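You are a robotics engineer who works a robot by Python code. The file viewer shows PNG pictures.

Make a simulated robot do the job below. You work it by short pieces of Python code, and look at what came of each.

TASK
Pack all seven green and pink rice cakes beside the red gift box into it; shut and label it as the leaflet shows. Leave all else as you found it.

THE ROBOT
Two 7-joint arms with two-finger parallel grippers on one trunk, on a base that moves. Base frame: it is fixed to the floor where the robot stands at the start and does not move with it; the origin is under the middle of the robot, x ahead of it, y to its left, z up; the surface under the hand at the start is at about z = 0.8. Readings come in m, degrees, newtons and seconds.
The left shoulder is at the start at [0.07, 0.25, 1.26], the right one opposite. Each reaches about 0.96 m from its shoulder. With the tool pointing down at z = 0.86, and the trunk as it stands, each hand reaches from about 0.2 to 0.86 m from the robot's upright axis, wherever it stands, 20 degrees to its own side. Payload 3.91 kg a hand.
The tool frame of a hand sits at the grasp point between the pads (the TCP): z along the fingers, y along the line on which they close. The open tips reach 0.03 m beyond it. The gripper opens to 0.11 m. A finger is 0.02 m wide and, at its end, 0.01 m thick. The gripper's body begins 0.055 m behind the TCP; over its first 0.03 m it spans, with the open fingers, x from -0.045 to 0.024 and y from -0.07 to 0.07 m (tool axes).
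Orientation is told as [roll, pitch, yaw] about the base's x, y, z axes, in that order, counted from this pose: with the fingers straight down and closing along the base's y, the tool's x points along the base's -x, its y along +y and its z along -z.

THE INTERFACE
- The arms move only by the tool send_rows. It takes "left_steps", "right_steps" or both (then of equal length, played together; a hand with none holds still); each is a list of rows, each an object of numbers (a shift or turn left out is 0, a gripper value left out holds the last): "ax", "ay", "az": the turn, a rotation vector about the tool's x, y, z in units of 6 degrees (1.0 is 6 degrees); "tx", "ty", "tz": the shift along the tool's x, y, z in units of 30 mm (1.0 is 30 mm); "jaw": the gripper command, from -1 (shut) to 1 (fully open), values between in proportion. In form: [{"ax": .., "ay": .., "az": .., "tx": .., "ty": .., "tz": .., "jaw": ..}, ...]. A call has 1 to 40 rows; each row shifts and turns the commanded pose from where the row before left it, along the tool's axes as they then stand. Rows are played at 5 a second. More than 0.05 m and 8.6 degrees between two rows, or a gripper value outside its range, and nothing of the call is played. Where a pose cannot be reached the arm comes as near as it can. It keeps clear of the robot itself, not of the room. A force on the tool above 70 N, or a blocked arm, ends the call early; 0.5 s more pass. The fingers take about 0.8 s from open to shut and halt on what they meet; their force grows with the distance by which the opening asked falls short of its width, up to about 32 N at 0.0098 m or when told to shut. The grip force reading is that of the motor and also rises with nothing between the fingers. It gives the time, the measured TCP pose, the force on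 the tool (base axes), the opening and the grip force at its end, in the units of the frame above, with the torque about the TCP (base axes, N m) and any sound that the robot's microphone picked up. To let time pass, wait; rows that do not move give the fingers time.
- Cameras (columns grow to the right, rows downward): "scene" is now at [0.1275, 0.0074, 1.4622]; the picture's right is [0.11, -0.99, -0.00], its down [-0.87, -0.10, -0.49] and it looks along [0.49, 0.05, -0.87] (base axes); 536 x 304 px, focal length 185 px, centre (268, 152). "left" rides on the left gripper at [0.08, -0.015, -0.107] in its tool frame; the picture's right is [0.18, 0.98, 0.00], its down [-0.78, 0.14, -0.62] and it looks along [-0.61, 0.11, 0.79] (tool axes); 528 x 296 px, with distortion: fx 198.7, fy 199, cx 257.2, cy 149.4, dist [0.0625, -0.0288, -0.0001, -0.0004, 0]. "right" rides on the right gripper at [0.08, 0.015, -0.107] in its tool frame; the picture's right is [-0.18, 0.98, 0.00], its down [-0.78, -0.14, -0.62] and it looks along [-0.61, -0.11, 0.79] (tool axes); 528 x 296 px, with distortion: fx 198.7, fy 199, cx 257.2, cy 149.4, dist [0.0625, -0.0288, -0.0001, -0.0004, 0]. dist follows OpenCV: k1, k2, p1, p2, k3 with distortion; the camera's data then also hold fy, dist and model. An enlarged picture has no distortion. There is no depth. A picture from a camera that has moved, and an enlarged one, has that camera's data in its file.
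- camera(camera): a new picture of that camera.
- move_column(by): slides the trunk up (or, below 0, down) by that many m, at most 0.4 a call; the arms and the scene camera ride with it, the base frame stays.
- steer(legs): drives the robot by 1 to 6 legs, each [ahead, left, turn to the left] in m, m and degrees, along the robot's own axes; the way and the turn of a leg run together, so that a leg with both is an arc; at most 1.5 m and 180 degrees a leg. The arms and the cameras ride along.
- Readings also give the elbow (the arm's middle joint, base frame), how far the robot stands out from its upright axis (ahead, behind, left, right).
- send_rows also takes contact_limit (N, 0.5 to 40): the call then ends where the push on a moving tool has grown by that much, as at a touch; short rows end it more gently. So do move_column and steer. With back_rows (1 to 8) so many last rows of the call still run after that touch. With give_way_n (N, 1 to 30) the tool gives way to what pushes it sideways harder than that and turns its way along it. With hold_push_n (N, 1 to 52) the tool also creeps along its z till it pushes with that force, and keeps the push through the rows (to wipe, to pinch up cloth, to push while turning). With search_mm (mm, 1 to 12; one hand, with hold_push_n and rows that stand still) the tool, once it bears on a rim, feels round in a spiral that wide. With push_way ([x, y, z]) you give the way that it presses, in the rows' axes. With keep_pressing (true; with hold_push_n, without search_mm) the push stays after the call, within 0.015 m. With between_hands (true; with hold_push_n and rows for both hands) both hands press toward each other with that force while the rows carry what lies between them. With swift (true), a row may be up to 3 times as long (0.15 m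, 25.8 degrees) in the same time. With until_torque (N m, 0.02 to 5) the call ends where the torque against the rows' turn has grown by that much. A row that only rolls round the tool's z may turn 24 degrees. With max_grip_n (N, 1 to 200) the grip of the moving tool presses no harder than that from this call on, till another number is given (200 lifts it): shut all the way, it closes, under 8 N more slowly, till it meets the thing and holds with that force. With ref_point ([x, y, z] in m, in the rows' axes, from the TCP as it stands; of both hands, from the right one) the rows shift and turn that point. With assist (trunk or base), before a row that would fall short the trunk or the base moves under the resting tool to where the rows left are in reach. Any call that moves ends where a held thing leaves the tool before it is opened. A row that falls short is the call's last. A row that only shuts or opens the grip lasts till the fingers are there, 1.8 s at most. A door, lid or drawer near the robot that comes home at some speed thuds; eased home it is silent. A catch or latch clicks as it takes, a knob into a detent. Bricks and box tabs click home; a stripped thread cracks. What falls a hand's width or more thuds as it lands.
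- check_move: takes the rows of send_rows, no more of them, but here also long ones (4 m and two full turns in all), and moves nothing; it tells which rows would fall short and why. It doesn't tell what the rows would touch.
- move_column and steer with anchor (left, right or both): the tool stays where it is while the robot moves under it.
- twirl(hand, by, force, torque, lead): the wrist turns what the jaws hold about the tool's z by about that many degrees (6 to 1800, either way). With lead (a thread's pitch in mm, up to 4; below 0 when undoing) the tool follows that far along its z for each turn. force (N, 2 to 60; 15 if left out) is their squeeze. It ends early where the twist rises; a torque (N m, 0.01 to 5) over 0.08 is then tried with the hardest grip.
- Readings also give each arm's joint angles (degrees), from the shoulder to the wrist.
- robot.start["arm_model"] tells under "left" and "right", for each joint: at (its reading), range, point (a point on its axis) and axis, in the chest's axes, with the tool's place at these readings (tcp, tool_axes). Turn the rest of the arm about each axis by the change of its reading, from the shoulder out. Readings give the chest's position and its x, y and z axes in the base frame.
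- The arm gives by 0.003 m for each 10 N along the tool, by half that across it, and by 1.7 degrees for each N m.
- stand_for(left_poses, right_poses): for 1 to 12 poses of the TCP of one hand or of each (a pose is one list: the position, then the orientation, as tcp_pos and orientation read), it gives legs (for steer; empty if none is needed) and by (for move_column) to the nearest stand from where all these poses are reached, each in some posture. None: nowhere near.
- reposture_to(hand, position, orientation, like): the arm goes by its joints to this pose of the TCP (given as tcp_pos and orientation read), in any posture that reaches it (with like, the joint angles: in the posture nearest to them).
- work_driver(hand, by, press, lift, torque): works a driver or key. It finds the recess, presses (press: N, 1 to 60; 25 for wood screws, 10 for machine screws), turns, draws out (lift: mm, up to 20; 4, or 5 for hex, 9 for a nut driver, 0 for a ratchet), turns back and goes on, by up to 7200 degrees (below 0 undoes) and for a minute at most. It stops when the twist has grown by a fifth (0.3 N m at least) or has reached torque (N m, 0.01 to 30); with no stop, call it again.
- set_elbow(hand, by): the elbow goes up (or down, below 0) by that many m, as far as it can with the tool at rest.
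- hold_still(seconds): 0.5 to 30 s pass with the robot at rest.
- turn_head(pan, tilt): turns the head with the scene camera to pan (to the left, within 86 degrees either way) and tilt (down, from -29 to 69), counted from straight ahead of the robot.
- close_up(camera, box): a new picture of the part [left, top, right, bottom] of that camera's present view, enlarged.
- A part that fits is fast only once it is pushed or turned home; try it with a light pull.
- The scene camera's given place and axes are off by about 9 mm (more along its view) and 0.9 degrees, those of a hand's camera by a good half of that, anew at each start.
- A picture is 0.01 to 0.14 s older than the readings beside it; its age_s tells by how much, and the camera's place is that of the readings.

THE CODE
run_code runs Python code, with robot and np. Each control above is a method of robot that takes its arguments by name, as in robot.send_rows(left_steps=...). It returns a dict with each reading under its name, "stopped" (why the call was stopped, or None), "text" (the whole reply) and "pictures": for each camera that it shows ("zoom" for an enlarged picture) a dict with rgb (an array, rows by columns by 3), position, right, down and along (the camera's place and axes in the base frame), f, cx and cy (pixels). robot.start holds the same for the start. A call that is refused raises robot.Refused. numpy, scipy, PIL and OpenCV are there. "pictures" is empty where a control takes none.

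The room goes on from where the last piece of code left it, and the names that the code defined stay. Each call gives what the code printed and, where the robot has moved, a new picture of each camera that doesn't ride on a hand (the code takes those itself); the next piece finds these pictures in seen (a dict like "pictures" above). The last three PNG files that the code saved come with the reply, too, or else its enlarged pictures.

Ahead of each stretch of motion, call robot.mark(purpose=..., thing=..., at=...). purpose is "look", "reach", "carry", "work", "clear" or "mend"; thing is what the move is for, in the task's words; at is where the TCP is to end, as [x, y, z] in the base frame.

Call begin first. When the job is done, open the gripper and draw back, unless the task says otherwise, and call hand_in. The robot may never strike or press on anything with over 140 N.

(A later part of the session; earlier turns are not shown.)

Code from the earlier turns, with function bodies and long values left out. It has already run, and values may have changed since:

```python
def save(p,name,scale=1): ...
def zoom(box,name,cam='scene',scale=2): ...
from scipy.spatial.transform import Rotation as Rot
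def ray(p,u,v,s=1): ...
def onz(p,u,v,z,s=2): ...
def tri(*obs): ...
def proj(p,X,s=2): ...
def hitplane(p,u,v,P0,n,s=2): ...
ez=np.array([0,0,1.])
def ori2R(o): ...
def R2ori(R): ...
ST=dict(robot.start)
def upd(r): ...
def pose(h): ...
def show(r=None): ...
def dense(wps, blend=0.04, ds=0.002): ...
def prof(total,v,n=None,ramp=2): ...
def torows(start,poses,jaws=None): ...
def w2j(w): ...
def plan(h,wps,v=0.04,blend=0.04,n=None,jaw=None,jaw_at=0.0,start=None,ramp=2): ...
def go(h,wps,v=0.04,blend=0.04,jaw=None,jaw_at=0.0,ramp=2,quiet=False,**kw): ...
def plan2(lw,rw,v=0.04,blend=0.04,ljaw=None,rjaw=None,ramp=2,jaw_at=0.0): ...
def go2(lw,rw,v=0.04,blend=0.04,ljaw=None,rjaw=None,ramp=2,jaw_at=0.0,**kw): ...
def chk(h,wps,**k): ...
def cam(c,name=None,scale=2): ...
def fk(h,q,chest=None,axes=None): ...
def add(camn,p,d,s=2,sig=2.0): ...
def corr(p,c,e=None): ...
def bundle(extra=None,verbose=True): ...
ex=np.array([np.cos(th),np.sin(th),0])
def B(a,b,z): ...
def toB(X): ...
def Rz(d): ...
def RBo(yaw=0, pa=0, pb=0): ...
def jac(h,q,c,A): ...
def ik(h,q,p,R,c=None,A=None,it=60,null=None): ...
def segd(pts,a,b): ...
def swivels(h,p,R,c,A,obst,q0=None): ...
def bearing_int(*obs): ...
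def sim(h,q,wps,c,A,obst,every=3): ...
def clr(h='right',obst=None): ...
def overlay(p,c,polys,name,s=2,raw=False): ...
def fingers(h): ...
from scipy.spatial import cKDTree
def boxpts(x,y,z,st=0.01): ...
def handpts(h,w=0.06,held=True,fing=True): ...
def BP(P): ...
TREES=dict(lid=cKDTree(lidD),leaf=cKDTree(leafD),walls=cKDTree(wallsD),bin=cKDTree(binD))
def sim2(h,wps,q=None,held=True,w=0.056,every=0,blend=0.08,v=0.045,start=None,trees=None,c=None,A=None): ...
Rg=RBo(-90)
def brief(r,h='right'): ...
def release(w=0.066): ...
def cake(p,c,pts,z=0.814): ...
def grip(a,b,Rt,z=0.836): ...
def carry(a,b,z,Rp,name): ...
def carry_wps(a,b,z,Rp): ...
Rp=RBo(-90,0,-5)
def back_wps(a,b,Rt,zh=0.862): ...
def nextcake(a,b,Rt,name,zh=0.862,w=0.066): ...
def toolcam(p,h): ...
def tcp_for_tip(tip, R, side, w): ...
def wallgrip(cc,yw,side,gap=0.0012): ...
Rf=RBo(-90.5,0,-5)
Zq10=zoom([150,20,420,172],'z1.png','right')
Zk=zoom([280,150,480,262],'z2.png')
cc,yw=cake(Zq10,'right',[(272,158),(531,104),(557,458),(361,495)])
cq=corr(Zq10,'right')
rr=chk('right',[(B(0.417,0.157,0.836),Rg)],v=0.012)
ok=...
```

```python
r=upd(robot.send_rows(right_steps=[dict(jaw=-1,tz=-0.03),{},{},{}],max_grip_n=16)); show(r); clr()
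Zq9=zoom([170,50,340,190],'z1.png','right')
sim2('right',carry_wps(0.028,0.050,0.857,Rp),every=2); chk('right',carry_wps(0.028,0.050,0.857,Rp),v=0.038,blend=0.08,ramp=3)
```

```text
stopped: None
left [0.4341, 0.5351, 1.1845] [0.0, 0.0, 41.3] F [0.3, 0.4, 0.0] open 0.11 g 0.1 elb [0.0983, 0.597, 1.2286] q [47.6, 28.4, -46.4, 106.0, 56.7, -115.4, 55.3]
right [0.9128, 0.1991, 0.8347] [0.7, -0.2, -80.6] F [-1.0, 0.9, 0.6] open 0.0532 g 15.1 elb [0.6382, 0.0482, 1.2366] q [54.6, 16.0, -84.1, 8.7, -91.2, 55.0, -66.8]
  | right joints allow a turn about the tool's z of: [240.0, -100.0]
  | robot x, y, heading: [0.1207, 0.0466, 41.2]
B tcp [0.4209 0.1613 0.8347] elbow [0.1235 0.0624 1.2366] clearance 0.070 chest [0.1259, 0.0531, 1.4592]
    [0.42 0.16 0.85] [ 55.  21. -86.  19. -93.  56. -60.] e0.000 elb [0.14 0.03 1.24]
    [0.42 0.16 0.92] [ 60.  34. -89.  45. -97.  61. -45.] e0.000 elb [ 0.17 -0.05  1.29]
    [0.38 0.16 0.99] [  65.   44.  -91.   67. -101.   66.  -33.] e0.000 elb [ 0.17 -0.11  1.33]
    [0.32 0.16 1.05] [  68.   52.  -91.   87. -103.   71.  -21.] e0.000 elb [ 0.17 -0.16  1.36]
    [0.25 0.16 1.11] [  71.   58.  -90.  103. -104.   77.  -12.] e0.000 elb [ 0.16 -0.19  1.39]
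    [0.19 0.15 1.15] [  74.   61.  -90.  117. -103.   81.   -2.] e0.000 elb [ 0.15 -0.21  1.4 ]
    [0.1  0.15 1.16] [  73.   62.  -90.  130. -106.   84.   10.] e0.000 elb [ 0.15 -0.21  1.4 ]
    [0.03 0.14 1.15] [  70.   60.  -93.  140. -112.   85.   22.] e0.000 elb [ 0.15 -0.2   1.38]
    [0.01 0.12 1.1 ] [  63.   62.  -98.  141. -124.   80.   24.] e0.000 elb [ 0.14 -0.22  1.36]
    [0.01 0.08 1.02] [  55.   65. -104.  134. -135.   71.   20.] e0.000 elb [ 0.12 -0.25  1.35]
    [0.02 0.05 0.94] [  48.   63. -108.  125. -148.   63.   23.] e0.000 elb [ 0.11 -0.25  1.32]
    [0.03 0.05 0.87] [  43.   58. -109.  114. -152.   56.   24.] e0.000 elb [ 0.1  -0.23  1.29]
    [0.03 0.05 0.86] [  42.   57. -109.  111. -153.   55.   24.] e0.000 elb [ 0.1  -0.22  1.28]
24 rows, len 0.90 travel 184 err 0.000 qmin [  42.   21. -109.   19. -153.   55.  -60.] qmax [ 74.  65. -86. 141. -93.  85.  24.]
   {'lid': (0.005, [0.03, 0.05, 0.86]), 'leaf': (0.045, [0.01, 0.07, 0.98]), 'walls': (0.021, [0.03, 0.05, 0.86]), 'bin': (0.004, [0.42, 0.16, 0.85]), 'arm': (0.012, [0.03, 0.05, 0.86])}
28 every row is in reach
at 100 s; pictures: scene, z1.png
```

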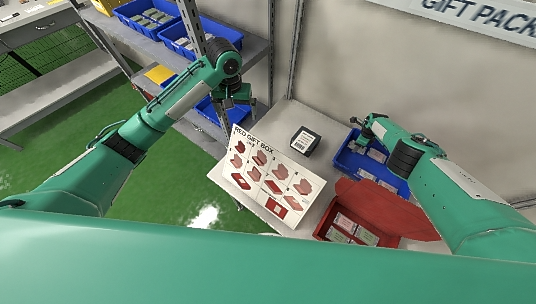

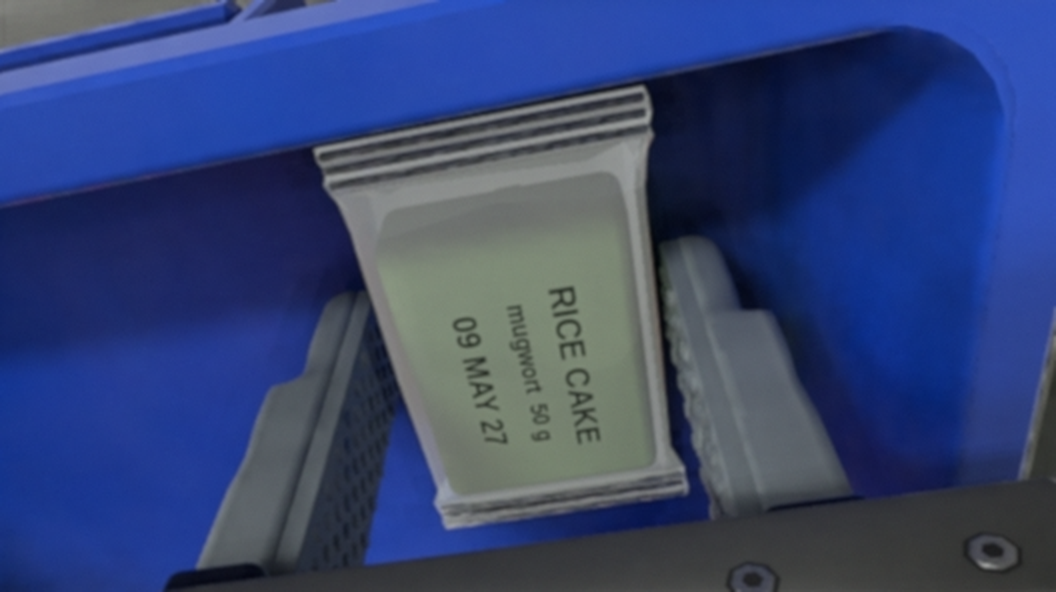

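```python
cFM=np.array([0.4326,0.0555]); Rf=RBo(-90-2.0,0,-5)
if carry(-0.040,0.049,0.866,Rg,'green'):
    clr()
    r=release(0.064); brief(r)
    robot.mark(purpose='reach',thing='pink rice cake',at=B(0.42,0.055,0.836).round(3).tolist())
    w=back_wps(cFM[0]-0.011,cFM[1],Rf,0.872); sim2('right',w,held=False,w=0.066); rr=chk('right',w,v=0.045,blend=0.08)
    if 'every row is in reach' in rr['text']:
        r=go('right',w,v=0.045,blend=0.08,quiet=True,jaw=0.068,jaw_at=0.3); brief(r); clr()
Zq11=zoom([150,20,420,172],'z1.png','right'); Zk=zoom([280,150,480,262],'z2.png')
```

```text
None | B [-0.043   0.0452  0.869 ] ori [0.1, 0.2, -79.5] F [-0.1, 0.7, -0.1] w 0.0532 g 14.7 elb [ 0.09 -0.23  1.27] []
stopped in row 5 (right hand): the force on the tool changed by as much as was asked; the commanded pose now lies on the row's line, as far along as the tool got | B [-0.0388  0.0481  0.8534] ori [0.2, 0.1, -79.5] F [-0.8, -0.7, 1.4] w 0.0532 g 15.0 elb [ 0.09 -0.22  1.26] []
B tcp [-0.0388  0.0481  0.8534] elbow [ 0.0895 -0.2235  1.2629] clearance 0.040 chest [0.1245, 0.0512, 1.4597]
None | B [-0.0386  0.0477  0.8537] ori [0.1, 0.1, -79.5] F [0.4, 0.0, 0.1] w 0.0641 g 0.0 elb [ 0.09 -0.22  1.27] []
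23 rows, len 0.87 travel 150 err 0.000 qmin [  39.   41. -109.   45. -154.   50.  -50.] qmax [ 73.  67. -90. 141. -96.  84.  27.]
   {'lid': (0.023, [0.01, 0.09, 1.05]), 'leaf': (0.047, [-0.01, 0.06, 0.98]), 'walls': (0.009, [-0.04, 0.05, 0.87]), 'bin': (0.004, [0.42, 0.06, 0.87]), 'arm': (0.046, [-0.04, 0.05, 0.87])}
23 every row is in reach
None | B [0.4227 0.0531 0.8706] ori [4.8, 0.0, -82.0] F [0.0, 0.5, -0.4] w 0.0683 g 0.1 elb [ 0.15 -0.11  1.28] []
B tcp [0.4227 0.0531 0.8706] elbow [ 0.1505 -0.1123  1.2773] clearance 0.117 chest [0.1258, 0.0528, 1.4593]
at 113 s; pictures: scene, z1.png, z2.png
```

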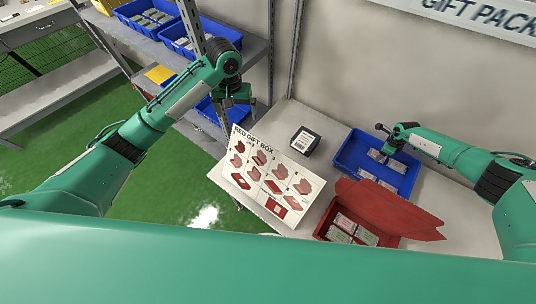

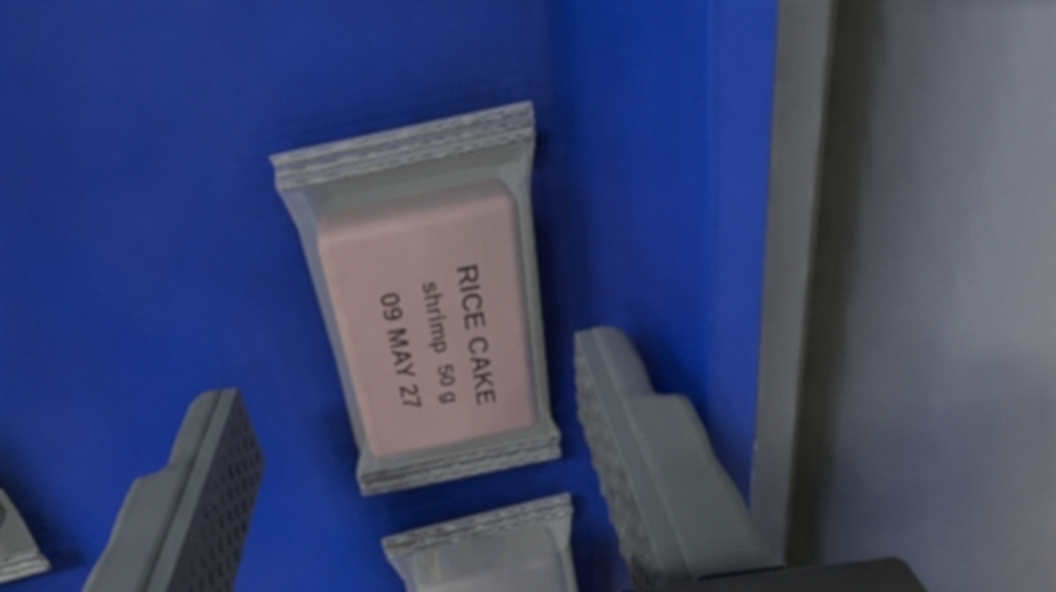

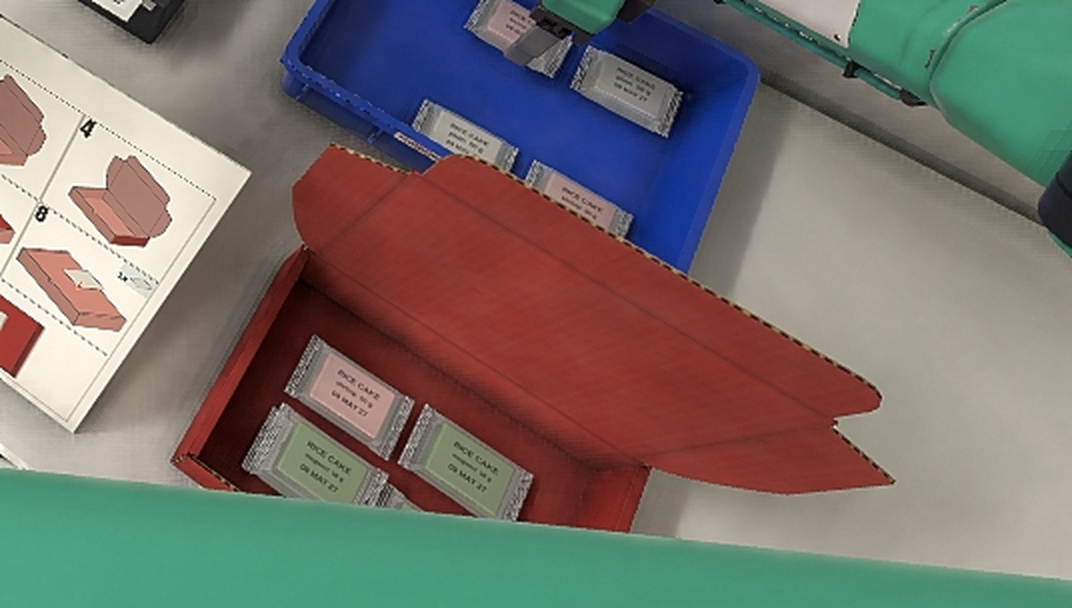

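```python
cc,yw=cake(Zq11,'right',[(268,157),(531,100),(562,458),(361,496)])
ok=wallgrip(cc,yw,1,gap=0.0008); print(ok)
Zq9=zoom([170,50,340,190],'z1.png','right')
if ok: sim2('right',carry_wps(0.029,-0.047,0.857,Rp))
```

```text
centre [0.4345 0.0571 0.814 ] yaw -2.5 size 0.0876 0.0542
None | B [0.4188 0.0615 0.8375] ori [0.4, -0.3, -80.8] F [0.1, 0.0, 0.5] w 0.0683 g 0.2 elb [ 0.14 -0.07  1.25] []
None | B [0.4189 0.0615 0.8377] ori [0.1, -0.2, -80.8] F [0.6, -0.4, 0.0] w 0.0534 g 15.3 elb [ 0.14 -0.06  1.25] []
True
25 rows, len 0.95 travel 168 err 0.000 qmin [  38.   36. -110.   35. -158.   46.  -59.] qmax [ 72.  76. -86. 142. -93.  85.  23.]
   {'lid': (0.004, [0.03, -0.05, 0.86]), 'leaf': (0.05, [0.01, 0.13, 1.13]), 'walls': (0.02, [0.03, -0.05, 0.86]), 'bin': (0.006, [0.42, 0.06, 0.85]), 'arm': (0.022, [0.03, -0.05, 0.86])}
at 117 s; pictures: scene, z1.png
```

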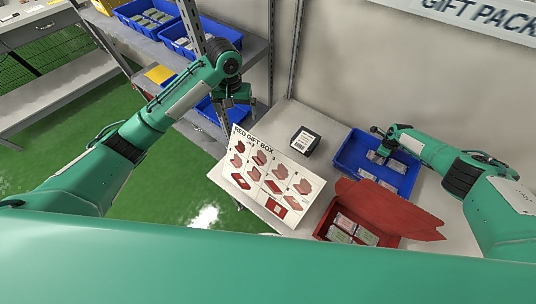

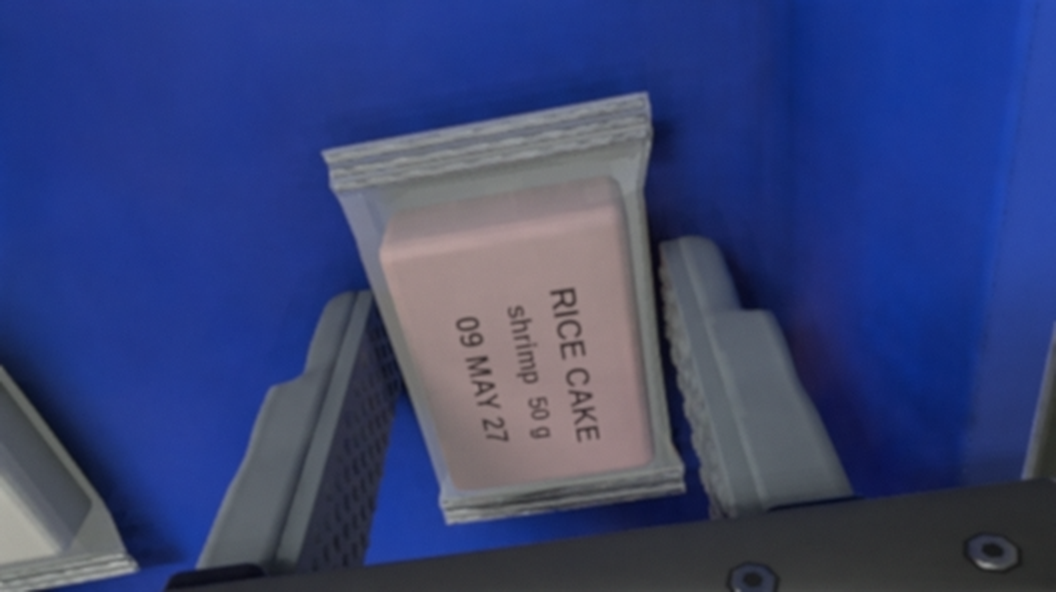

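```python
cNR=np.array([0.2888,-0.047]); Rn=RBo(-90-0.5,0,5)
if carry(0.029,-0.043,0.868,Rp,'pink'):
    clr()
    r=release(0.064); brief(r)
    robot.mark(purpose='reach',thing='pink rice cake',at=B(0.30,-0.047,0.836).round(3).tolist())
    w=back_wps(cNR[0]+0.011,cNR[1],Rn,0.872); sim2('right',w,held=False,w=0.066); rr=chk('right',w,v=0.045,blend=0.08)
    if 'every row is in reach' in rr['text']:
        r=go('right',w,v=0.045,blend=0.08,quiet=True,jaw=0.066,jaw_at=0.3); brief(r); clr()
Zq12=zoom([100,20,370,172],'z1.png','right'); Zk=zoom([280,150,480,262],'z2.png')
```

```text
None | B [ 0.0286 -0.0424  0.8666] ori [4.8, 0.1, -79.5] F [0.3, 0.1, -0.2] w 0.0534 g 15.5 elb [ 0.07 -0.29  1.33] []
stopped in row 4 (right hand): the force on the tool changed by as much as was asked; the commanded pose now lies on the row's line, as far along as the tool got | B [ 0.0286 -0.0442  0.8587] ori [5.3, 0.0, -79.5] F [0.0, 0.1, 0.5] w 0.0534 g 16.0 elb [ 0.07 -0.28  1.32] []
B tcp [ 0.0286 -0.0442  0.8587] elbow [ 0.0729 -0.2846  1.3227] clearance 0.022 chest [0.1252, 0.0506, 1.4578]
None | B [ 0.0302 -0.0441  0.8566] ori [5.2, 0.0, -79.5] F [-0.6, -0.3, 0.5] w 0.0644 g 0.1 elb [ 0.07 -0.28  1.32] []
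23 rows, len 0.87 travel 134 err 0.000 qmin [  39.   60. -110.   71. -157.   47.  -46.] qmax [ 72.  75. -89. 142. -93.  85.  23.]
   {'lid': (0.005, [0.03, -0.04, 0.87]), 'leaf': (0.079, [0.01, 0.06, 1.03]), 'walls': (0.022, [0.03, -0.04, 0.87]), 'bin': (0.009, [0.3, -0.05, 0.87]), 'arm': (0.025, [0.03, -0.04, 0.87])}
23 every row is in reach
None | B [ 0.2979 -0.0456  0.8714] ori [-4.9, 0.0, -80.5] F [0.0, 0.2, 0.3] w 0.0657 g 0.0 elb [ 0.12 -0.23  1.32] []
B tcp [ 0.2979 -0.0456  0.8714] elbow [ 0.1177 -0.2301  1.3206] clearance 0.098 chest [0.1266, 0.0505, 1.4563]
at 131 s; pictures: scene, z1.png, z2.png
```

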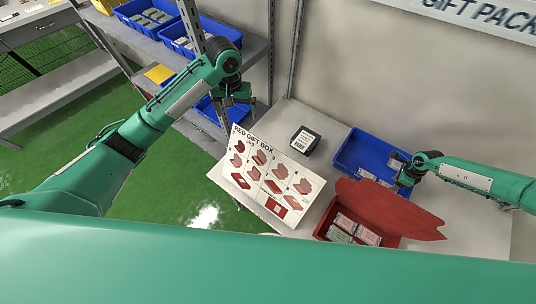

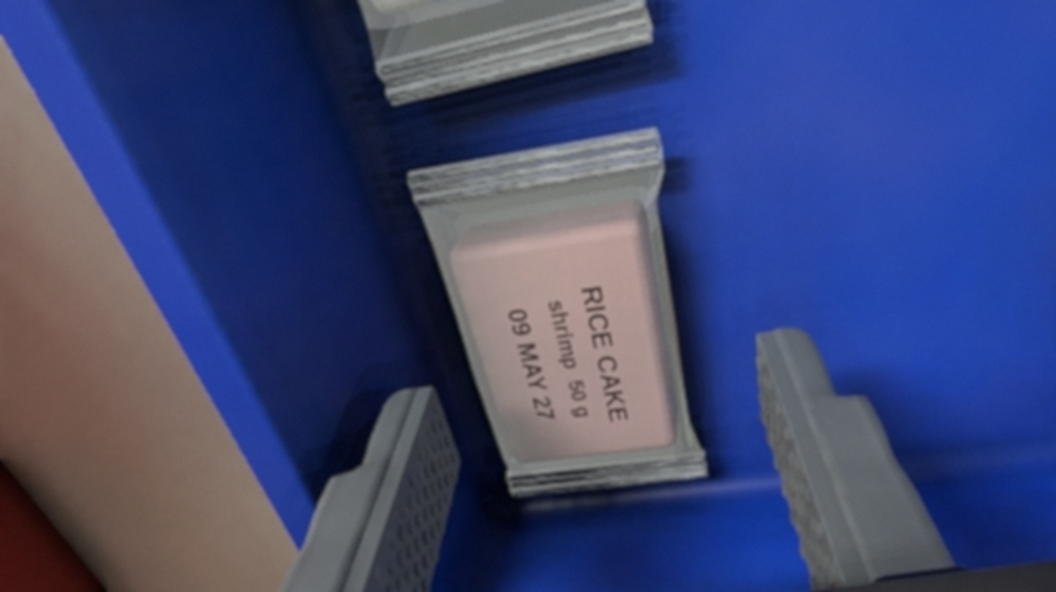

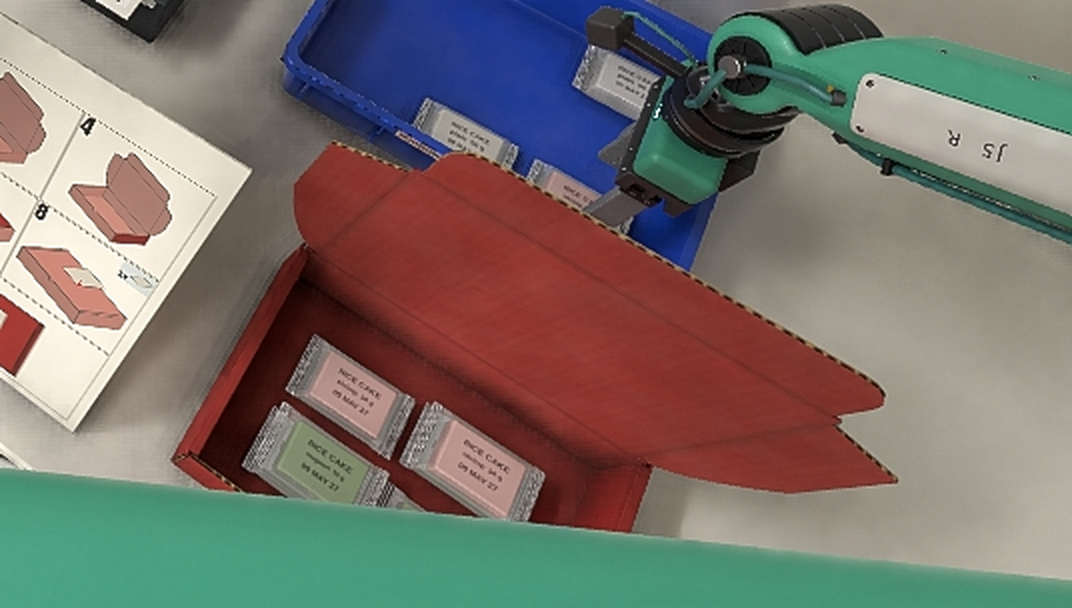

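```python
cc,yw=cake(Zq12,'right',[(406,172),(656,126),(708,476),(511,498)])
ok=wallgrip(cc,yw,-1,gap=0.001); print(ok)
Zq9=zoom([170,50,340,190],'z1.png','right')
if ok:
    off=cc[1]-toB(ST['right_tcp_pos'])[1]; print('offset',off)
    sim2('right',carry_wps(-0.039,-0.049-off,0.855,Rg))
    carry(-0.039,-0.049-off,0.865,Rg,'pink')
R7=cam('right','r7.png')
```

```text
centre [ 0.2886 -0.0453  0.814 ] yaw -0.5 size 0.0879 0.0540
None | B [ 0.302  -0.0473  0.8367] ori [-0.3, 0.0, -79.5] F [0.4, -0.6, 0.1] w 0.0657 g 0.3 elb [ 0.12 -0.22  1.3 ] []
None | B [ 0.3026 -0.0481  0.8368] ori [-0.3, 0.2, -79.4] F [-0.7, -1.7, -0.7] w 0.0534 g 16.3 elb [ 0.11 -0.22  1.3 ] []
True
offset 0.0028499181082990085
24 rows, len 0.92 travel 138 err 0.000 qmin [  34.   59. -112.   71. -161.   44.  -43.] qmax [ 72.  75. -88. 142. -99.  86.  26.]
   {'lid': (0.025, [0.0, 0.05, 1.03]), 'leaf': (0.051, [0.01, 0.12, 1.13]), 'walls': (0.004, [-0.04, -0.05, 0.86]), 'bin': (0.015, [0.3, -0.05, 0.88]), 'arm': (0.059, [-0.04, -0.05, 0.86])}
None | B [-0.0392 -0.048   0.8648] ori [0.3, -0.3, -80.0] F [-0.1, -0.3, 0.2] w 0.0534 g 15.1 elb [ 0.07 -0.29  1.31] []
stopped in row 4 (right hand): the force on the tool changed by as much as was asked; the commanded pose now lies on the row's line, as far along as the tool got | B [-0.0389 -0.0517  0.8553] ori [0.2, 0.1, -79.4] F [0.8, 0.1, 0.3] w 0.0534 g 14.7 elb [ 0.07 -0.29  1.31] []
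at 143 s; pictures: scene, z1.png, r7.png
```

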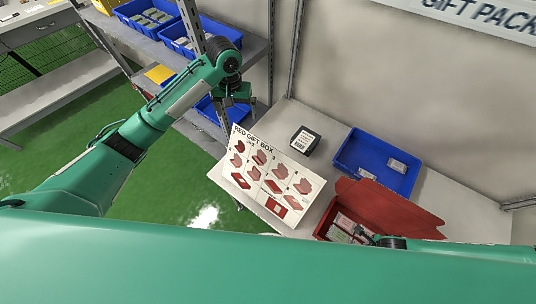

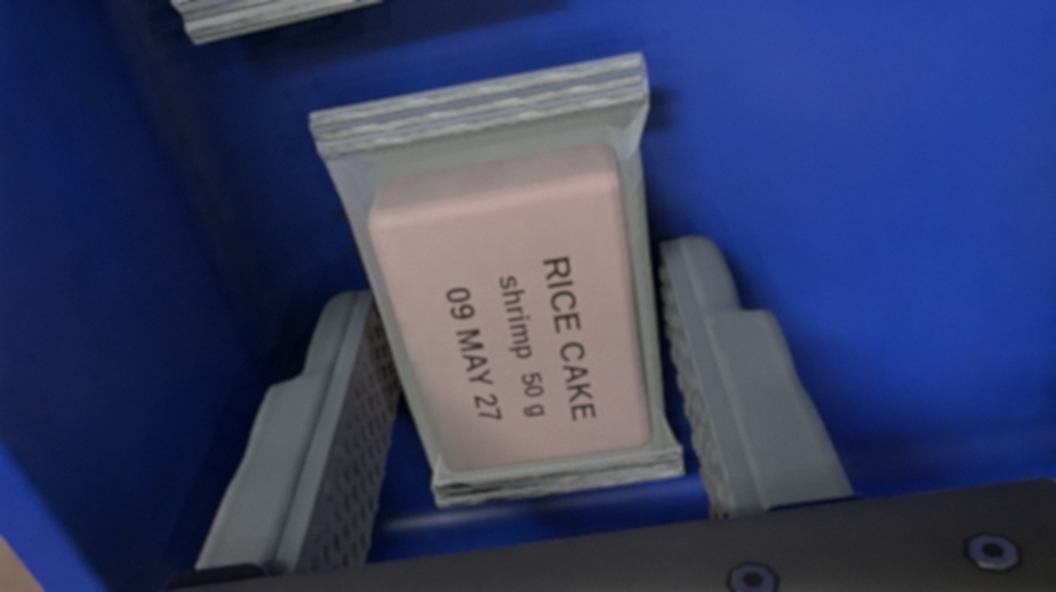

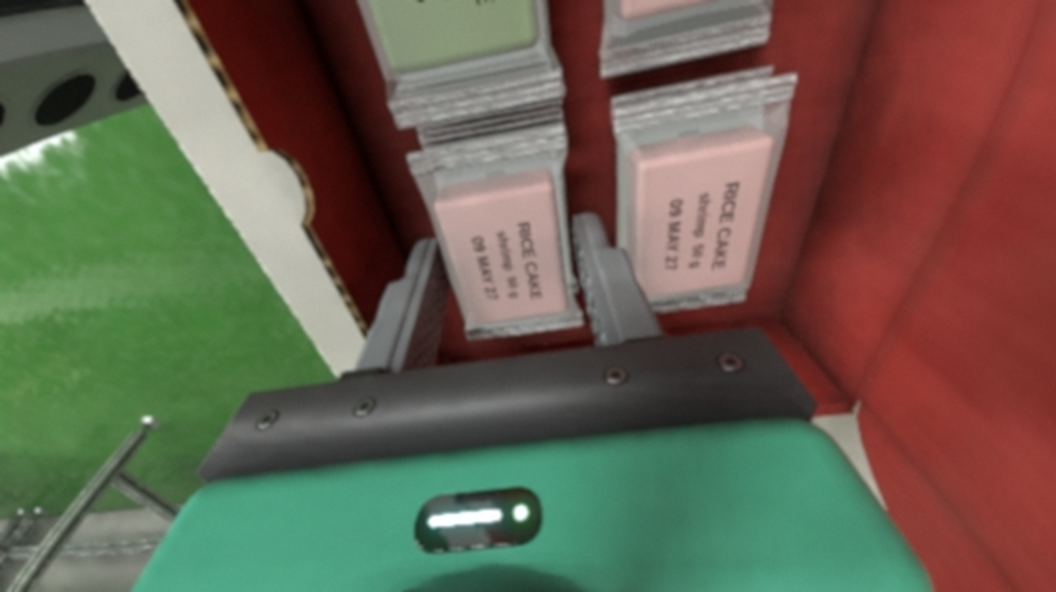

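```python
def handpts(h,w=0.06,held=True,fing=True):
    s=1 if h=='right' else -1; hw=max(0.056,w/2+0.017)
    L=[boxpts((-.04,.024),(-hw,hw),(-.105,-.055)),boxpts((.06,.10),(s*.015-.02,s*.015+.02),(-.135,-.09)),boxpts((.03,.09),(-.012,.03) if s>0 else (-.03,.012),(-.15,-.125)),boxpts((-.07,-.04),(-.03,.03),(-.14,-.08))]
    L.append(np.array([(0.047*np.cos(a),0.047*np.sin(a),z) for a in np.linspace(0,6.28,24) for z in np.arange(-.23,-.10,.01)]))
    if fing:
      for sg in(-1,1): L+=[boxpts((-.01,.01),(sg*w/2,sg*(w/2+.01)),(0,.03),.005),boxpts((-.01,.01),(sg*w/2,sg*(w/2+.015)),(-.055,0),.007)]
    if held: L.append(boxpts((-.045,.045),(-.027,.027),(.012,.035)))
    return np.vstack(L)
def rotabout(p,R,c,axis,deg):
    Q=Rot.from_rotvec(np.array(axis)*np.radians(deg)).as_matrix(); return c+Q@(p-c),Q@R
Rw=RBo(-90,20,0); tipR=B(0.0995,-0.163,1.013); pw=tipR-0.03*Rw[:,2]; hov=pw-0.035*Rw[:,2]
t,R=pose('right')
wW=[(t+[0,0,0.07],R),(B(-0.01,-0.15,1.04),RBo(-90,12,0)),(B(0.05,-0.19,1.09),Rw),(hov,Rw)]
q=sim2('right',wW,held=False,w=0.04,blend=0.05,every=3)
cR_=B(0.0995,-0.127,1.0)
arc=[(pw,Rw)]+[rotabout(pw,Rw,cR_,ez,-d) for d in range(10,141,10)]
T2=dict(flap=cKDTree(BP(boxpts((.098,.101),(-.123,.118),(.858,1.10),.004))),leaf=TREES['leaf'])
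q2=sim2('right',arc,q=q,held=False,w=0.005,blend=0.0,start=(hov,Rw),trees=dict(lid=T2['flap'],leaf=T2['leaf']),every=3)
print(chk('right',wW+arc,blend=0.0)['text'])
```

```text
[-0.04 -0.05  0.87] [  35.   69. -112.  119. -161.   48.   25.] e0.000 elb [ 0.07 -0.29  1.32]
    [-0.03 -0.08  0.96] [  40.   86. -112.  131. -157.   43.   16.] e0.000 elb [ 0.03 -0.35  1.42]
    [ 0.   -0.16  1.05] [  33.  110. -100.  132. -124.   20.  -23.] e0.000 elb [-0.06 -0.38  1.55]
    [ 0.09 -0.19  1.08] [ 30. 112. -89. 121. -65.  22. -78.] e0.000 elb [-0.06 -0.38  1.57]
    [ 0.1  -0.19  1.07] [ 31. 111. -88. 119. -65.  23. -77.] e0.000 elb [-0.05 -0.38  1.56]
11 rows, len 0.35 travel 124 err 0.000 qmin [  19.   69. -112.  119. -161.   12.  -78.] qmax [ 41. 115. -87. 134. -65.  50.  25.]
   {'lid': (0.014, [0.09, -0.19, 1.08]), 'leaf': (0.161, [-0.04, -0.05, 0.9]), 'walls': (0.019, [-0.04, -0.05, 0.87]), 'bin': (0.207, [0.1, -0.19, 1.07]), 'arm': (0.064, [-0.04, -0.05, 0.87])}
    [ 0.1  -0.18  1.06] [ 29. 109. -88. 118. -67.  22. -75.] e0.000 elb [-0.04 -0.38  1.55]
    [ 0.09 -0.17  1.04] [ 15. 107. -81. 121. -93.   7. -33.] e0.000 elb [-0.02 -0.37  1.56]
    [ 0.07 -0.16  1.04] [  53.  109. -114.  127. -140.   19.   27.] e0.000 elb [-0.08 -0.4   1.52]
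    [ 0.06 -0.15  1.04] [  74.  112. -132.  133. -155.   34.   58.] e0.000 elb [-0.12 -0.41  1.48]
    [ 0.05 -0.13  1.04] [  88.  110. -145.  137. -162.   50.   84.] e0.000 elb [-0.11 -0.41  1.44]
    [ 0.06 -0.11  1.04] [  89.   98. -147.  138. -161.   63.  118.] e0.000 elb [-0.03 -0.39  1.44]
    [ 0.07 -0.1   1.04] [  91.   87. -147.  137. -151.   71.  144.] e0.000 elb [ 0.03 -0.35  1.44]
    [ 0.07 -0.09  1.04] [  91.   85. -146.  136. -146.   73.  152.] e0.000 elb [ 0.05 -0.34  1.44]
21 rows, len 0.15 travel 229 err 0.000 qmin [  15.   85. -147.  118. -163.    7.  -75.] qmax [ 91. 112. -81. 138. -67.  73. 152.]
   {'lid': (0.002, [0.07, -0.09, 1.04]), 'leaf': (0.21, [0.07, -0.09, 1.04]), 'arm': (0.089, [0.07, -0.09, 1.04])}
33 every row is in reach
every row is in reach
at 143 s; pictures: scene
```

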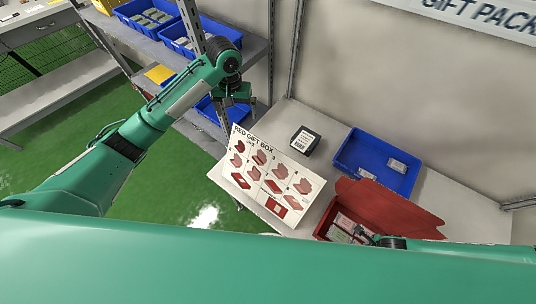

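```python
def chest_at(a,b,hd,z=1.459): return B(a,b,z)+Rz(10.4+hd)@[0.005,0,0],Rz(10.4+hd)
t,R=pose('right')
p1=B(-0.02,-0.12,1.0); R1_=RBo(-90,8,0)
q=sim2('right',[(t+[0,0,0.07],R),(p1,R1_)],held=False,w=0.06,blend=0.05)
for s in np.linspace(0,1,12):
    c,A=chest_at(-0.386-0.134*s,0.154-0.094*s,30.8-20.8*s); q,e,_,P=ik('right',q,p1,R1_,c,A)
print(q.round(0),toB(P[3]))
wW=[(B(0.04,-0.185,1.09),Rw),(hov,Rw)]
q=sim2('right',wW,q=q,held=False,w=0.04,blend=0.05,start=(p1,R1_),c=c,A=A,every=3)
q2=sim2('right',arc,q=q,held=False,w=0.005,blend=0.0,start=(hov,Rw),trees=dict(lid=T2['flap'],leaf=T2['leaf']),every=3,c=c,A=A)
ql=np.array(ST['left_joint angles']); tl,Rl,_,_=fk('left',ql,c,A); print('left',toB(tl))
RwL=RBo(-90,-20,0); tipL=B(0.0995,0.157,1.013); pwL=tipL-0.03*RwL[:,2]; hovL=pwL-0.035*RwL[:,2]; cL_=B(0.0995,0.121,1.0)
ql=sim2('left',[(B(0.09,0.205,1.14),RwL),(hovL,RwL)],q=ql,held=False,w=0.04,start=(tl,Rl),c=c,A=A,every=3)
arcL=[(pwL,RwL)]+[rotabout(pwL,RwL,cL_,ez,d) for d in range(10,141,10)]
ql=sim2('left',arcL,q=ql,held=False,w=0.005,blend=0,start=(hovL,RwL),trees=dict(lid=T2['flap'],leaf=T2['leaf']),c=c,A=A,every=3)
```

```text
6 rows, len 0.17 travel 33 err 0.000 qmin [  35.   69. -112.  119. -161.   33.    5.] qmax [  41.   97. -111.  133. -150.   50.   25.]
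   {'lid': (0.062, [-0.02, -0.12, 1.0]), 'leaf': (0.161, [-0.04, -0.05, 0.87]), 'walls': (0.012, [-0.04, -0.05, 0.87]), 'bin': (0.218, [-0.04, -0.05, 0.87]), 'arm': (0.065, [-0.04, -0.05, 0.87])}
[  59.   57.  -95.  110. -115.   60.  -22.] [-0.1534 -0.4581  1.3376]
    [-0.01 -0.13  1.01] [  60.   58.  -95.  110. -113.   59.  -24.] e0.000 elb [-0.16 -0.46  1.34]
    [ 0.03 -0.18  1.08] [ 64.  67. -89. 107. -94.  57. -43.] e0.000 elb [-0.19 -0.5   1.38]
    [ 0.1  -0.19  1.07] [ 65.  62. -88.  94. -87.  58. -53.] e0.000 elb [-0.16 -0.48  1.37]
7 rows, len 0.18 travel 35 err 0.000 qmin [  60.   58.  -95.   94. -113.   57.  -53.] qmax [ 65.  67. -88. 110. -87.  59. -24.]
   {'lid': (0.013, [0.09, -0.19, 1.08]), 'leaf': (0.256, [-0.01, -0.13, 1.01]), 'walls': (0.118, [-0.01, -0.13, 1.01]), 'bin': (0.207, [0.1, -0.19, 1.07]), 'arm': (0.105, [-0.01, -0.13, 1.01])}
    [ 0.1  -0.18  1.06] [ 64.  61. -88.  93. -87.  57. -53.] e0.000 elb [-0.16 -0.48  1.37]
    [ 0.09 -0.17  1.04] [ 62.  62. -90.  98. -97.  50. -29.] e0.000 elb [-0.17 -0.48  1.36]
    [ 0.07 -0.16  1.04] [  60.   63.  -90.  105. -114.   49.    8.] e0.000 elb [-0.18 -0.49  1.36]
    [ 0.06 -0.15  1.04] [  57.   61.  -88.  110. -129.   56.   42.] e0.000 elb [-0.17 -0.48  1.35]
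    [ 0.05 -0.13  1.04] [  54.   57.  -85.  112. -137.   67.   71.] e0.000 elb [-0.16 -0.46  1.32]
    [ 0.06 -0.11  1.04] [  53.   50.  -82.  110. -139.   80.   94.] e0.000 elb [-0.14 -0.43  1.3 ]
    [ 0.07 -0.1   1.04] [  52.   44.  -78.  105. -138.   90.  114.] e0.000 elb [-0.12 -0.39  1.28]
    [ 0.07 -0.09  1.04] [  52.   42.  -77.  102. -137.   93.  120.] e0.000 elb [-0.12 -0.38  1.27]
21 rows, len 0.15 travel 174 err 0.000 qmin [  52.   42.  -90.   93. -139.   48.  -53.] qmax [ 64.  63. -77. 112. -87.  93. 120.]
   {'lid': (0.002, [0.07, -0.09, 1.04]), 'leaf': (0.21, [0.07, -0.09, 1.04]), 'arm': (0.089, [0.07, -0.09, 1.04])}
left [-0.0021  0.3131  1.1912]
    [0.   0.31 1.19] [  48.   28.  -47.  105.   57. -115.   53.] e0.000 elb [-0.25  0.54  1.23]
    [0.02 0.29 1.18] [  49.   28.  -50.  103.   58. -108.   34.] e0.000 elb [-0.24  0.54  1.24]
    [0.04 0.26 1.17] [  51.   27.  -53.  100.   60. -100.   12.] e0.000 elb [-0.24  0.53  1.24]
    [0.06 0.24 1.16] [ 53.  25. -55.  94.  63. -94. -12.] e0.000 elb [-0.22  0.52  1.24]
    [0.08 0.22 1.15] [ 54.  22. -57.  87.  68. -90. -37.] e0.000 elb [-0.21  0.5   1.25]
    [0.1  0.18 1.09] [ 53.  17. -60.  77.  67. -84. -51.] e0.000 elb [-0.2   0.47  1.23]
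    [0.1  0.18 1.07] [ 52.  16. -61.  76.  66. -83. -52.] e0.000 elb [-0.2   0.46  1.23]
17 rows, len 0.22 travel 110 err 0.000 qmin [  48.   16.  -61.   76.   57. -115.  -52.] qmax [ 55.  28. -47. 105.  69. -83.  53.]
   {'lid': (0.021, [0.1, 0.18, 1.07]), 'leaf': (0.042, [0.1, 0.18, 1.07]), 'walls': (0.187, [0.1, 0.18, 1.07]), 'bin': (0.197, [0.1, 0.18, 1.07]), 'arm': (0.133, [0.1, 0.18, 1.07])}
    [0.1  0.17 1.06] [ 52.  15. -61.  74.  66. -82. -52.] e0.000 elb [-0.2   0.46  1.23]
    [0.09 0.17 1.04] [ 47.  16. -61.  80.  58. -78. -32.] e0.000 elb [-0.22  0.46  1.2 ]
    [0.07 0.16 1.04] [ 43.  16. -60.  87.  46. -78.  -5.] e0.000 elb [-0.24  0.46  1.18]
    [0.06 0.14 1.04] [ 39.  13. -59.  91.  33. -83.  21.] e0.000 elb [-0.25  0.44  1.16]
    [0.05 0.12 1.04] [ 36.   7. -57.  90.  21. -90.  44.] e0.000 elb [-0.26  0.4   1.15]
    [0.06 0.11 1.04] [ 35.   0. -55.  86.  11. -97.  64.] e0.000 elb [-0.26  0.35  1.14]
    [0.07 0.09 1.04] [  35.   -7.  -52.   77.    3. -102.   82.] e0.000 elb [-0.25  0.29  1.14]
    [0.07 0.09 1.04] [  36.  -10.  -50.   74.    1. -104.   88.] e0.000 elb [-0.24  0.28  1.15]
21 rows, len 0.15 travel 142 err 0.000 qmin [  35.  -10.  -62.   73.    1. -104.  -52.] qmax [ 52.  16. -50.  91.  66. -77.  88.]
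   {'lid': (0.001, [0.07, 0.09, 1.04]), 'leaf': (0.023, [0.06, 0.14, 1.04]), 'arm': (0.089, [0.07, 0.09, 1.04])}
at 143 s; pictures: none, as the robot has not moved
```

```python
r=release(0.062); brief(r)
robot.mark(purpose='reach',thing='side flaps of the red gift box lid',at=pw.round(3).tolist())
t,R=pose('right')
r=go('right',[(t+[0,0,0.07],R),(p1,R1_)],v=0.04,blend=0.05,jaw=0.04,jaw_at=0.5,quiet=True); brief(r)
x,y,hd=ST['robot x, y, heading']; tg=B(-0.52,0.06,0); dth=20.4-hd
d=Rz(-hd-dth/2)@np.r_[tg[0]-x,tg[1]-y,0]*(np.radians(dth)/2/np.sin(np.radians(dth)/2)); print(d,dth)
r=upd(robot.steer(legs=[[float(d[0]),float(d[1]),float(dth)]],anchor='right')); show(r)
x,y,hd=ST['robot x, y, heading']; print(toB([x,y,0]),hd-10.4,toB(ST['right_tcp_pos']),toB(ST['left_tcp_pos']))
Zm=zoom([200,80,400,215],'z1.png'); L3=cam('left','l3.png'); R8=cam('right','r8.png')
```

```text
None | B [-0.0392 -0.0517  0.8555] ori [0.1, 0.1, -79.5] F [0.1, 0.7, 0.0] w 0.0623 g 0.1 elb [ 0.07 -0.29  1.31] []
None | B [-0.0218 -0.1222  0.9974] ori [-0.1, 7.9, -79.9] F [0.0, 0.5, -0.1] w 0.0425 g 0.0 elb [-0.01 -0.38  1.48] []
[-0.1596 -0.0418  0.    ] -20.800000000000004
stopped: None
left [0.4723, 0.2776, 1.1853] [0.1, 0.1, 20.7] F [-0.5, 0.4, -0.9] open 0.11 g 0.1 elb [0.1829, 0.4543, 1.226] q [48.0, 28.3, -46.2, 105.9, 57.0, -115.8, 55.3]
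right [0.5314, -0.1548, 0.9964] [-0.3, 7.9, -79.7] F [-0.5, -0.1, 0.1] open 0.0403 g 0.1 elb [0.4647, -0.5124, 1.3377] q [58.5, 58.0, -94.8, 111.6, -115.7, 60.6, -20.7]
  | robot x, y, heading: [0.0096, -0.0642, 20.8]
[-0.515   0.0653  0.    ] 10.4 [-0.0181 -0.118   0.9964] [0.0018 0.318  1.1853]
at 149 s; pictures: scene, z1.png, l3.png, r8.png
```

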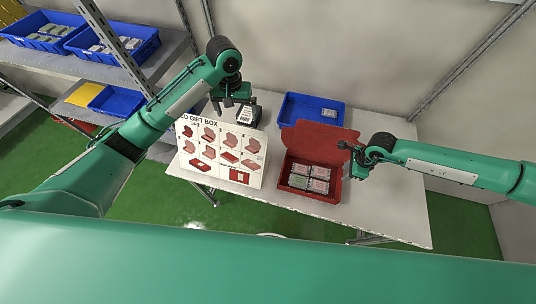

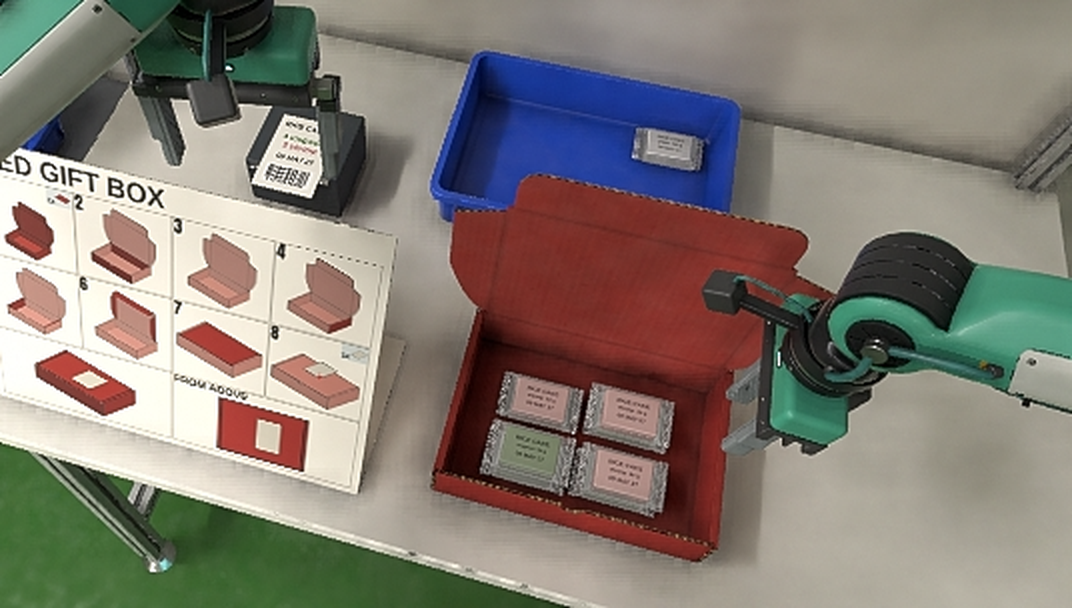

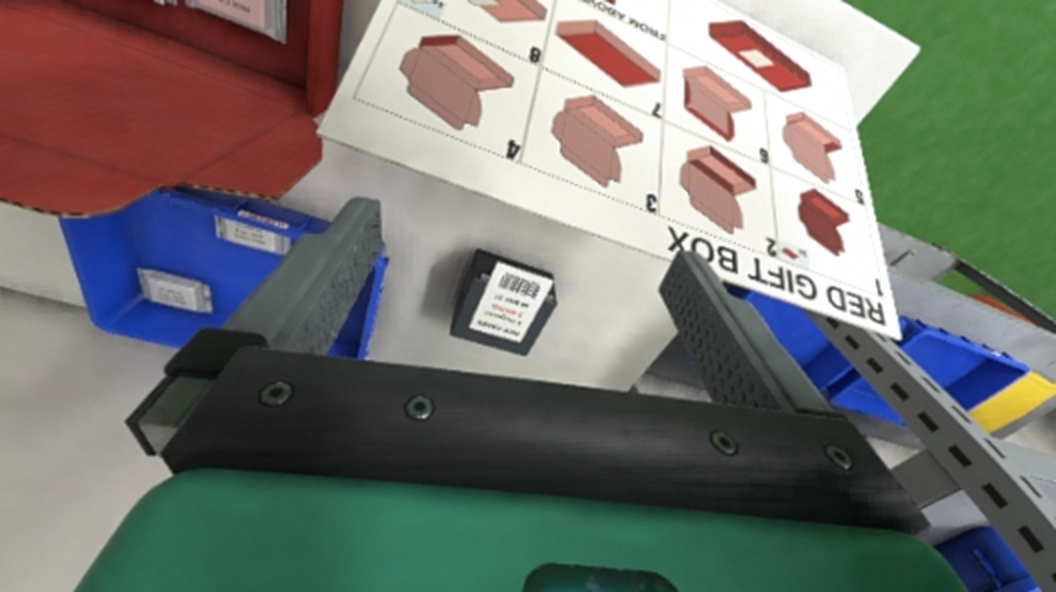

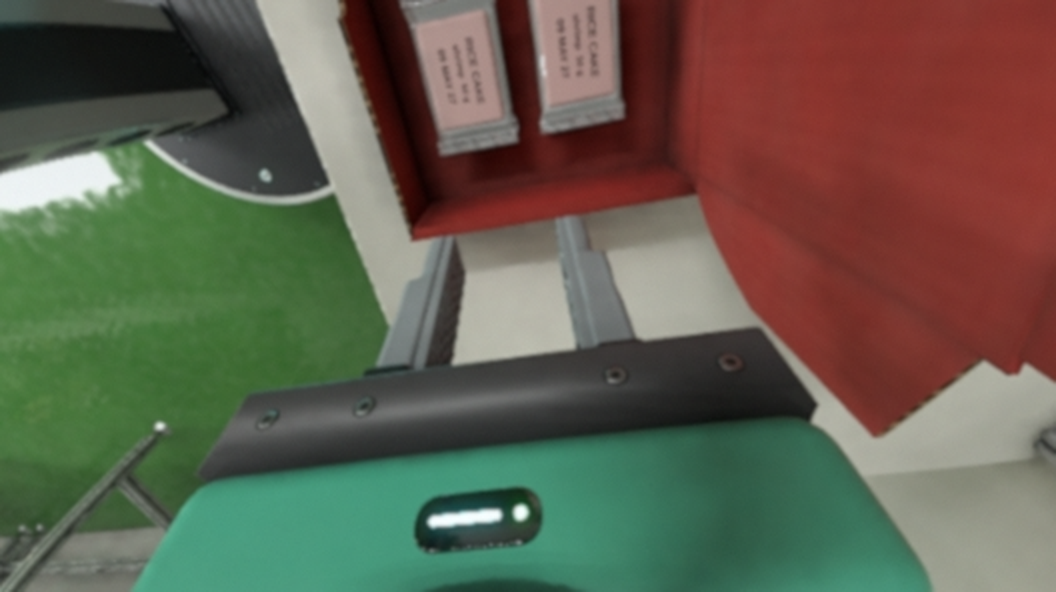

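```python
add('right',R8,dict(wR=(877,437),cR=(1020,373),FRt=(412,238),BRt=(696,194),kR=(750,305)),sig=3)
add('left',L3,dict(wL=(276,200),lfTR=(317,134),labNR=(497,262),labNL=(552,278),labFL=(521,343),labFR=(470,326)),sig=2)
robot.mark(purpose='reach',thing='side flaps of the red gift box lid',at=pw.round(3).tolist())
r=go2([(B(0.09,0.205,1.14),RwL),(hovL,RwL)],[(B(0.035,-0.19,1.095),Rw),(hov,Rw)],v=0.04,blend=0.05,ljaw=0.032,rjaw=0.032)
Zr3=zoom([120,0,400,190],'z1.png','right'); Zl3=zoom([120,0,400,190],'z2.png','left'); Zm=zoom([240,90,400,215],'z3.png')
```

```text
stopped: None
left [0.592, 0.1584, 1.0744] [-0.1, -19.9, -79.3] F [-0.1, -0.8, -0.5] open 0.0321 g 0.2 elb [0.253, 0.4033, 1.2441] q [55.5, 17.4, -66.4, 77.9, 70.3, -79.9, -48.6]
right [0.6606, -0.1996, 1.0739] [0.0, 20.1, -79.6] F [0.8, 0.8, -0.2] open 0.0324 g 0.0 elb [0.451, -0.5431, 1.3747] q [63.8, 64.0, -85.9, 96.7, -87.7, 58.6, -52.0]
  | left joints allow a turn about the tool's z of: [120.0, -250.0]
  | right joints allow a turn about the tool's z of: [220.0, -120.0]
  | robot x, y, heading: [0.0097, -0.0641, 20.9]
at 154 s; pictures: scene, z1.png, z2.png, z3.png
```

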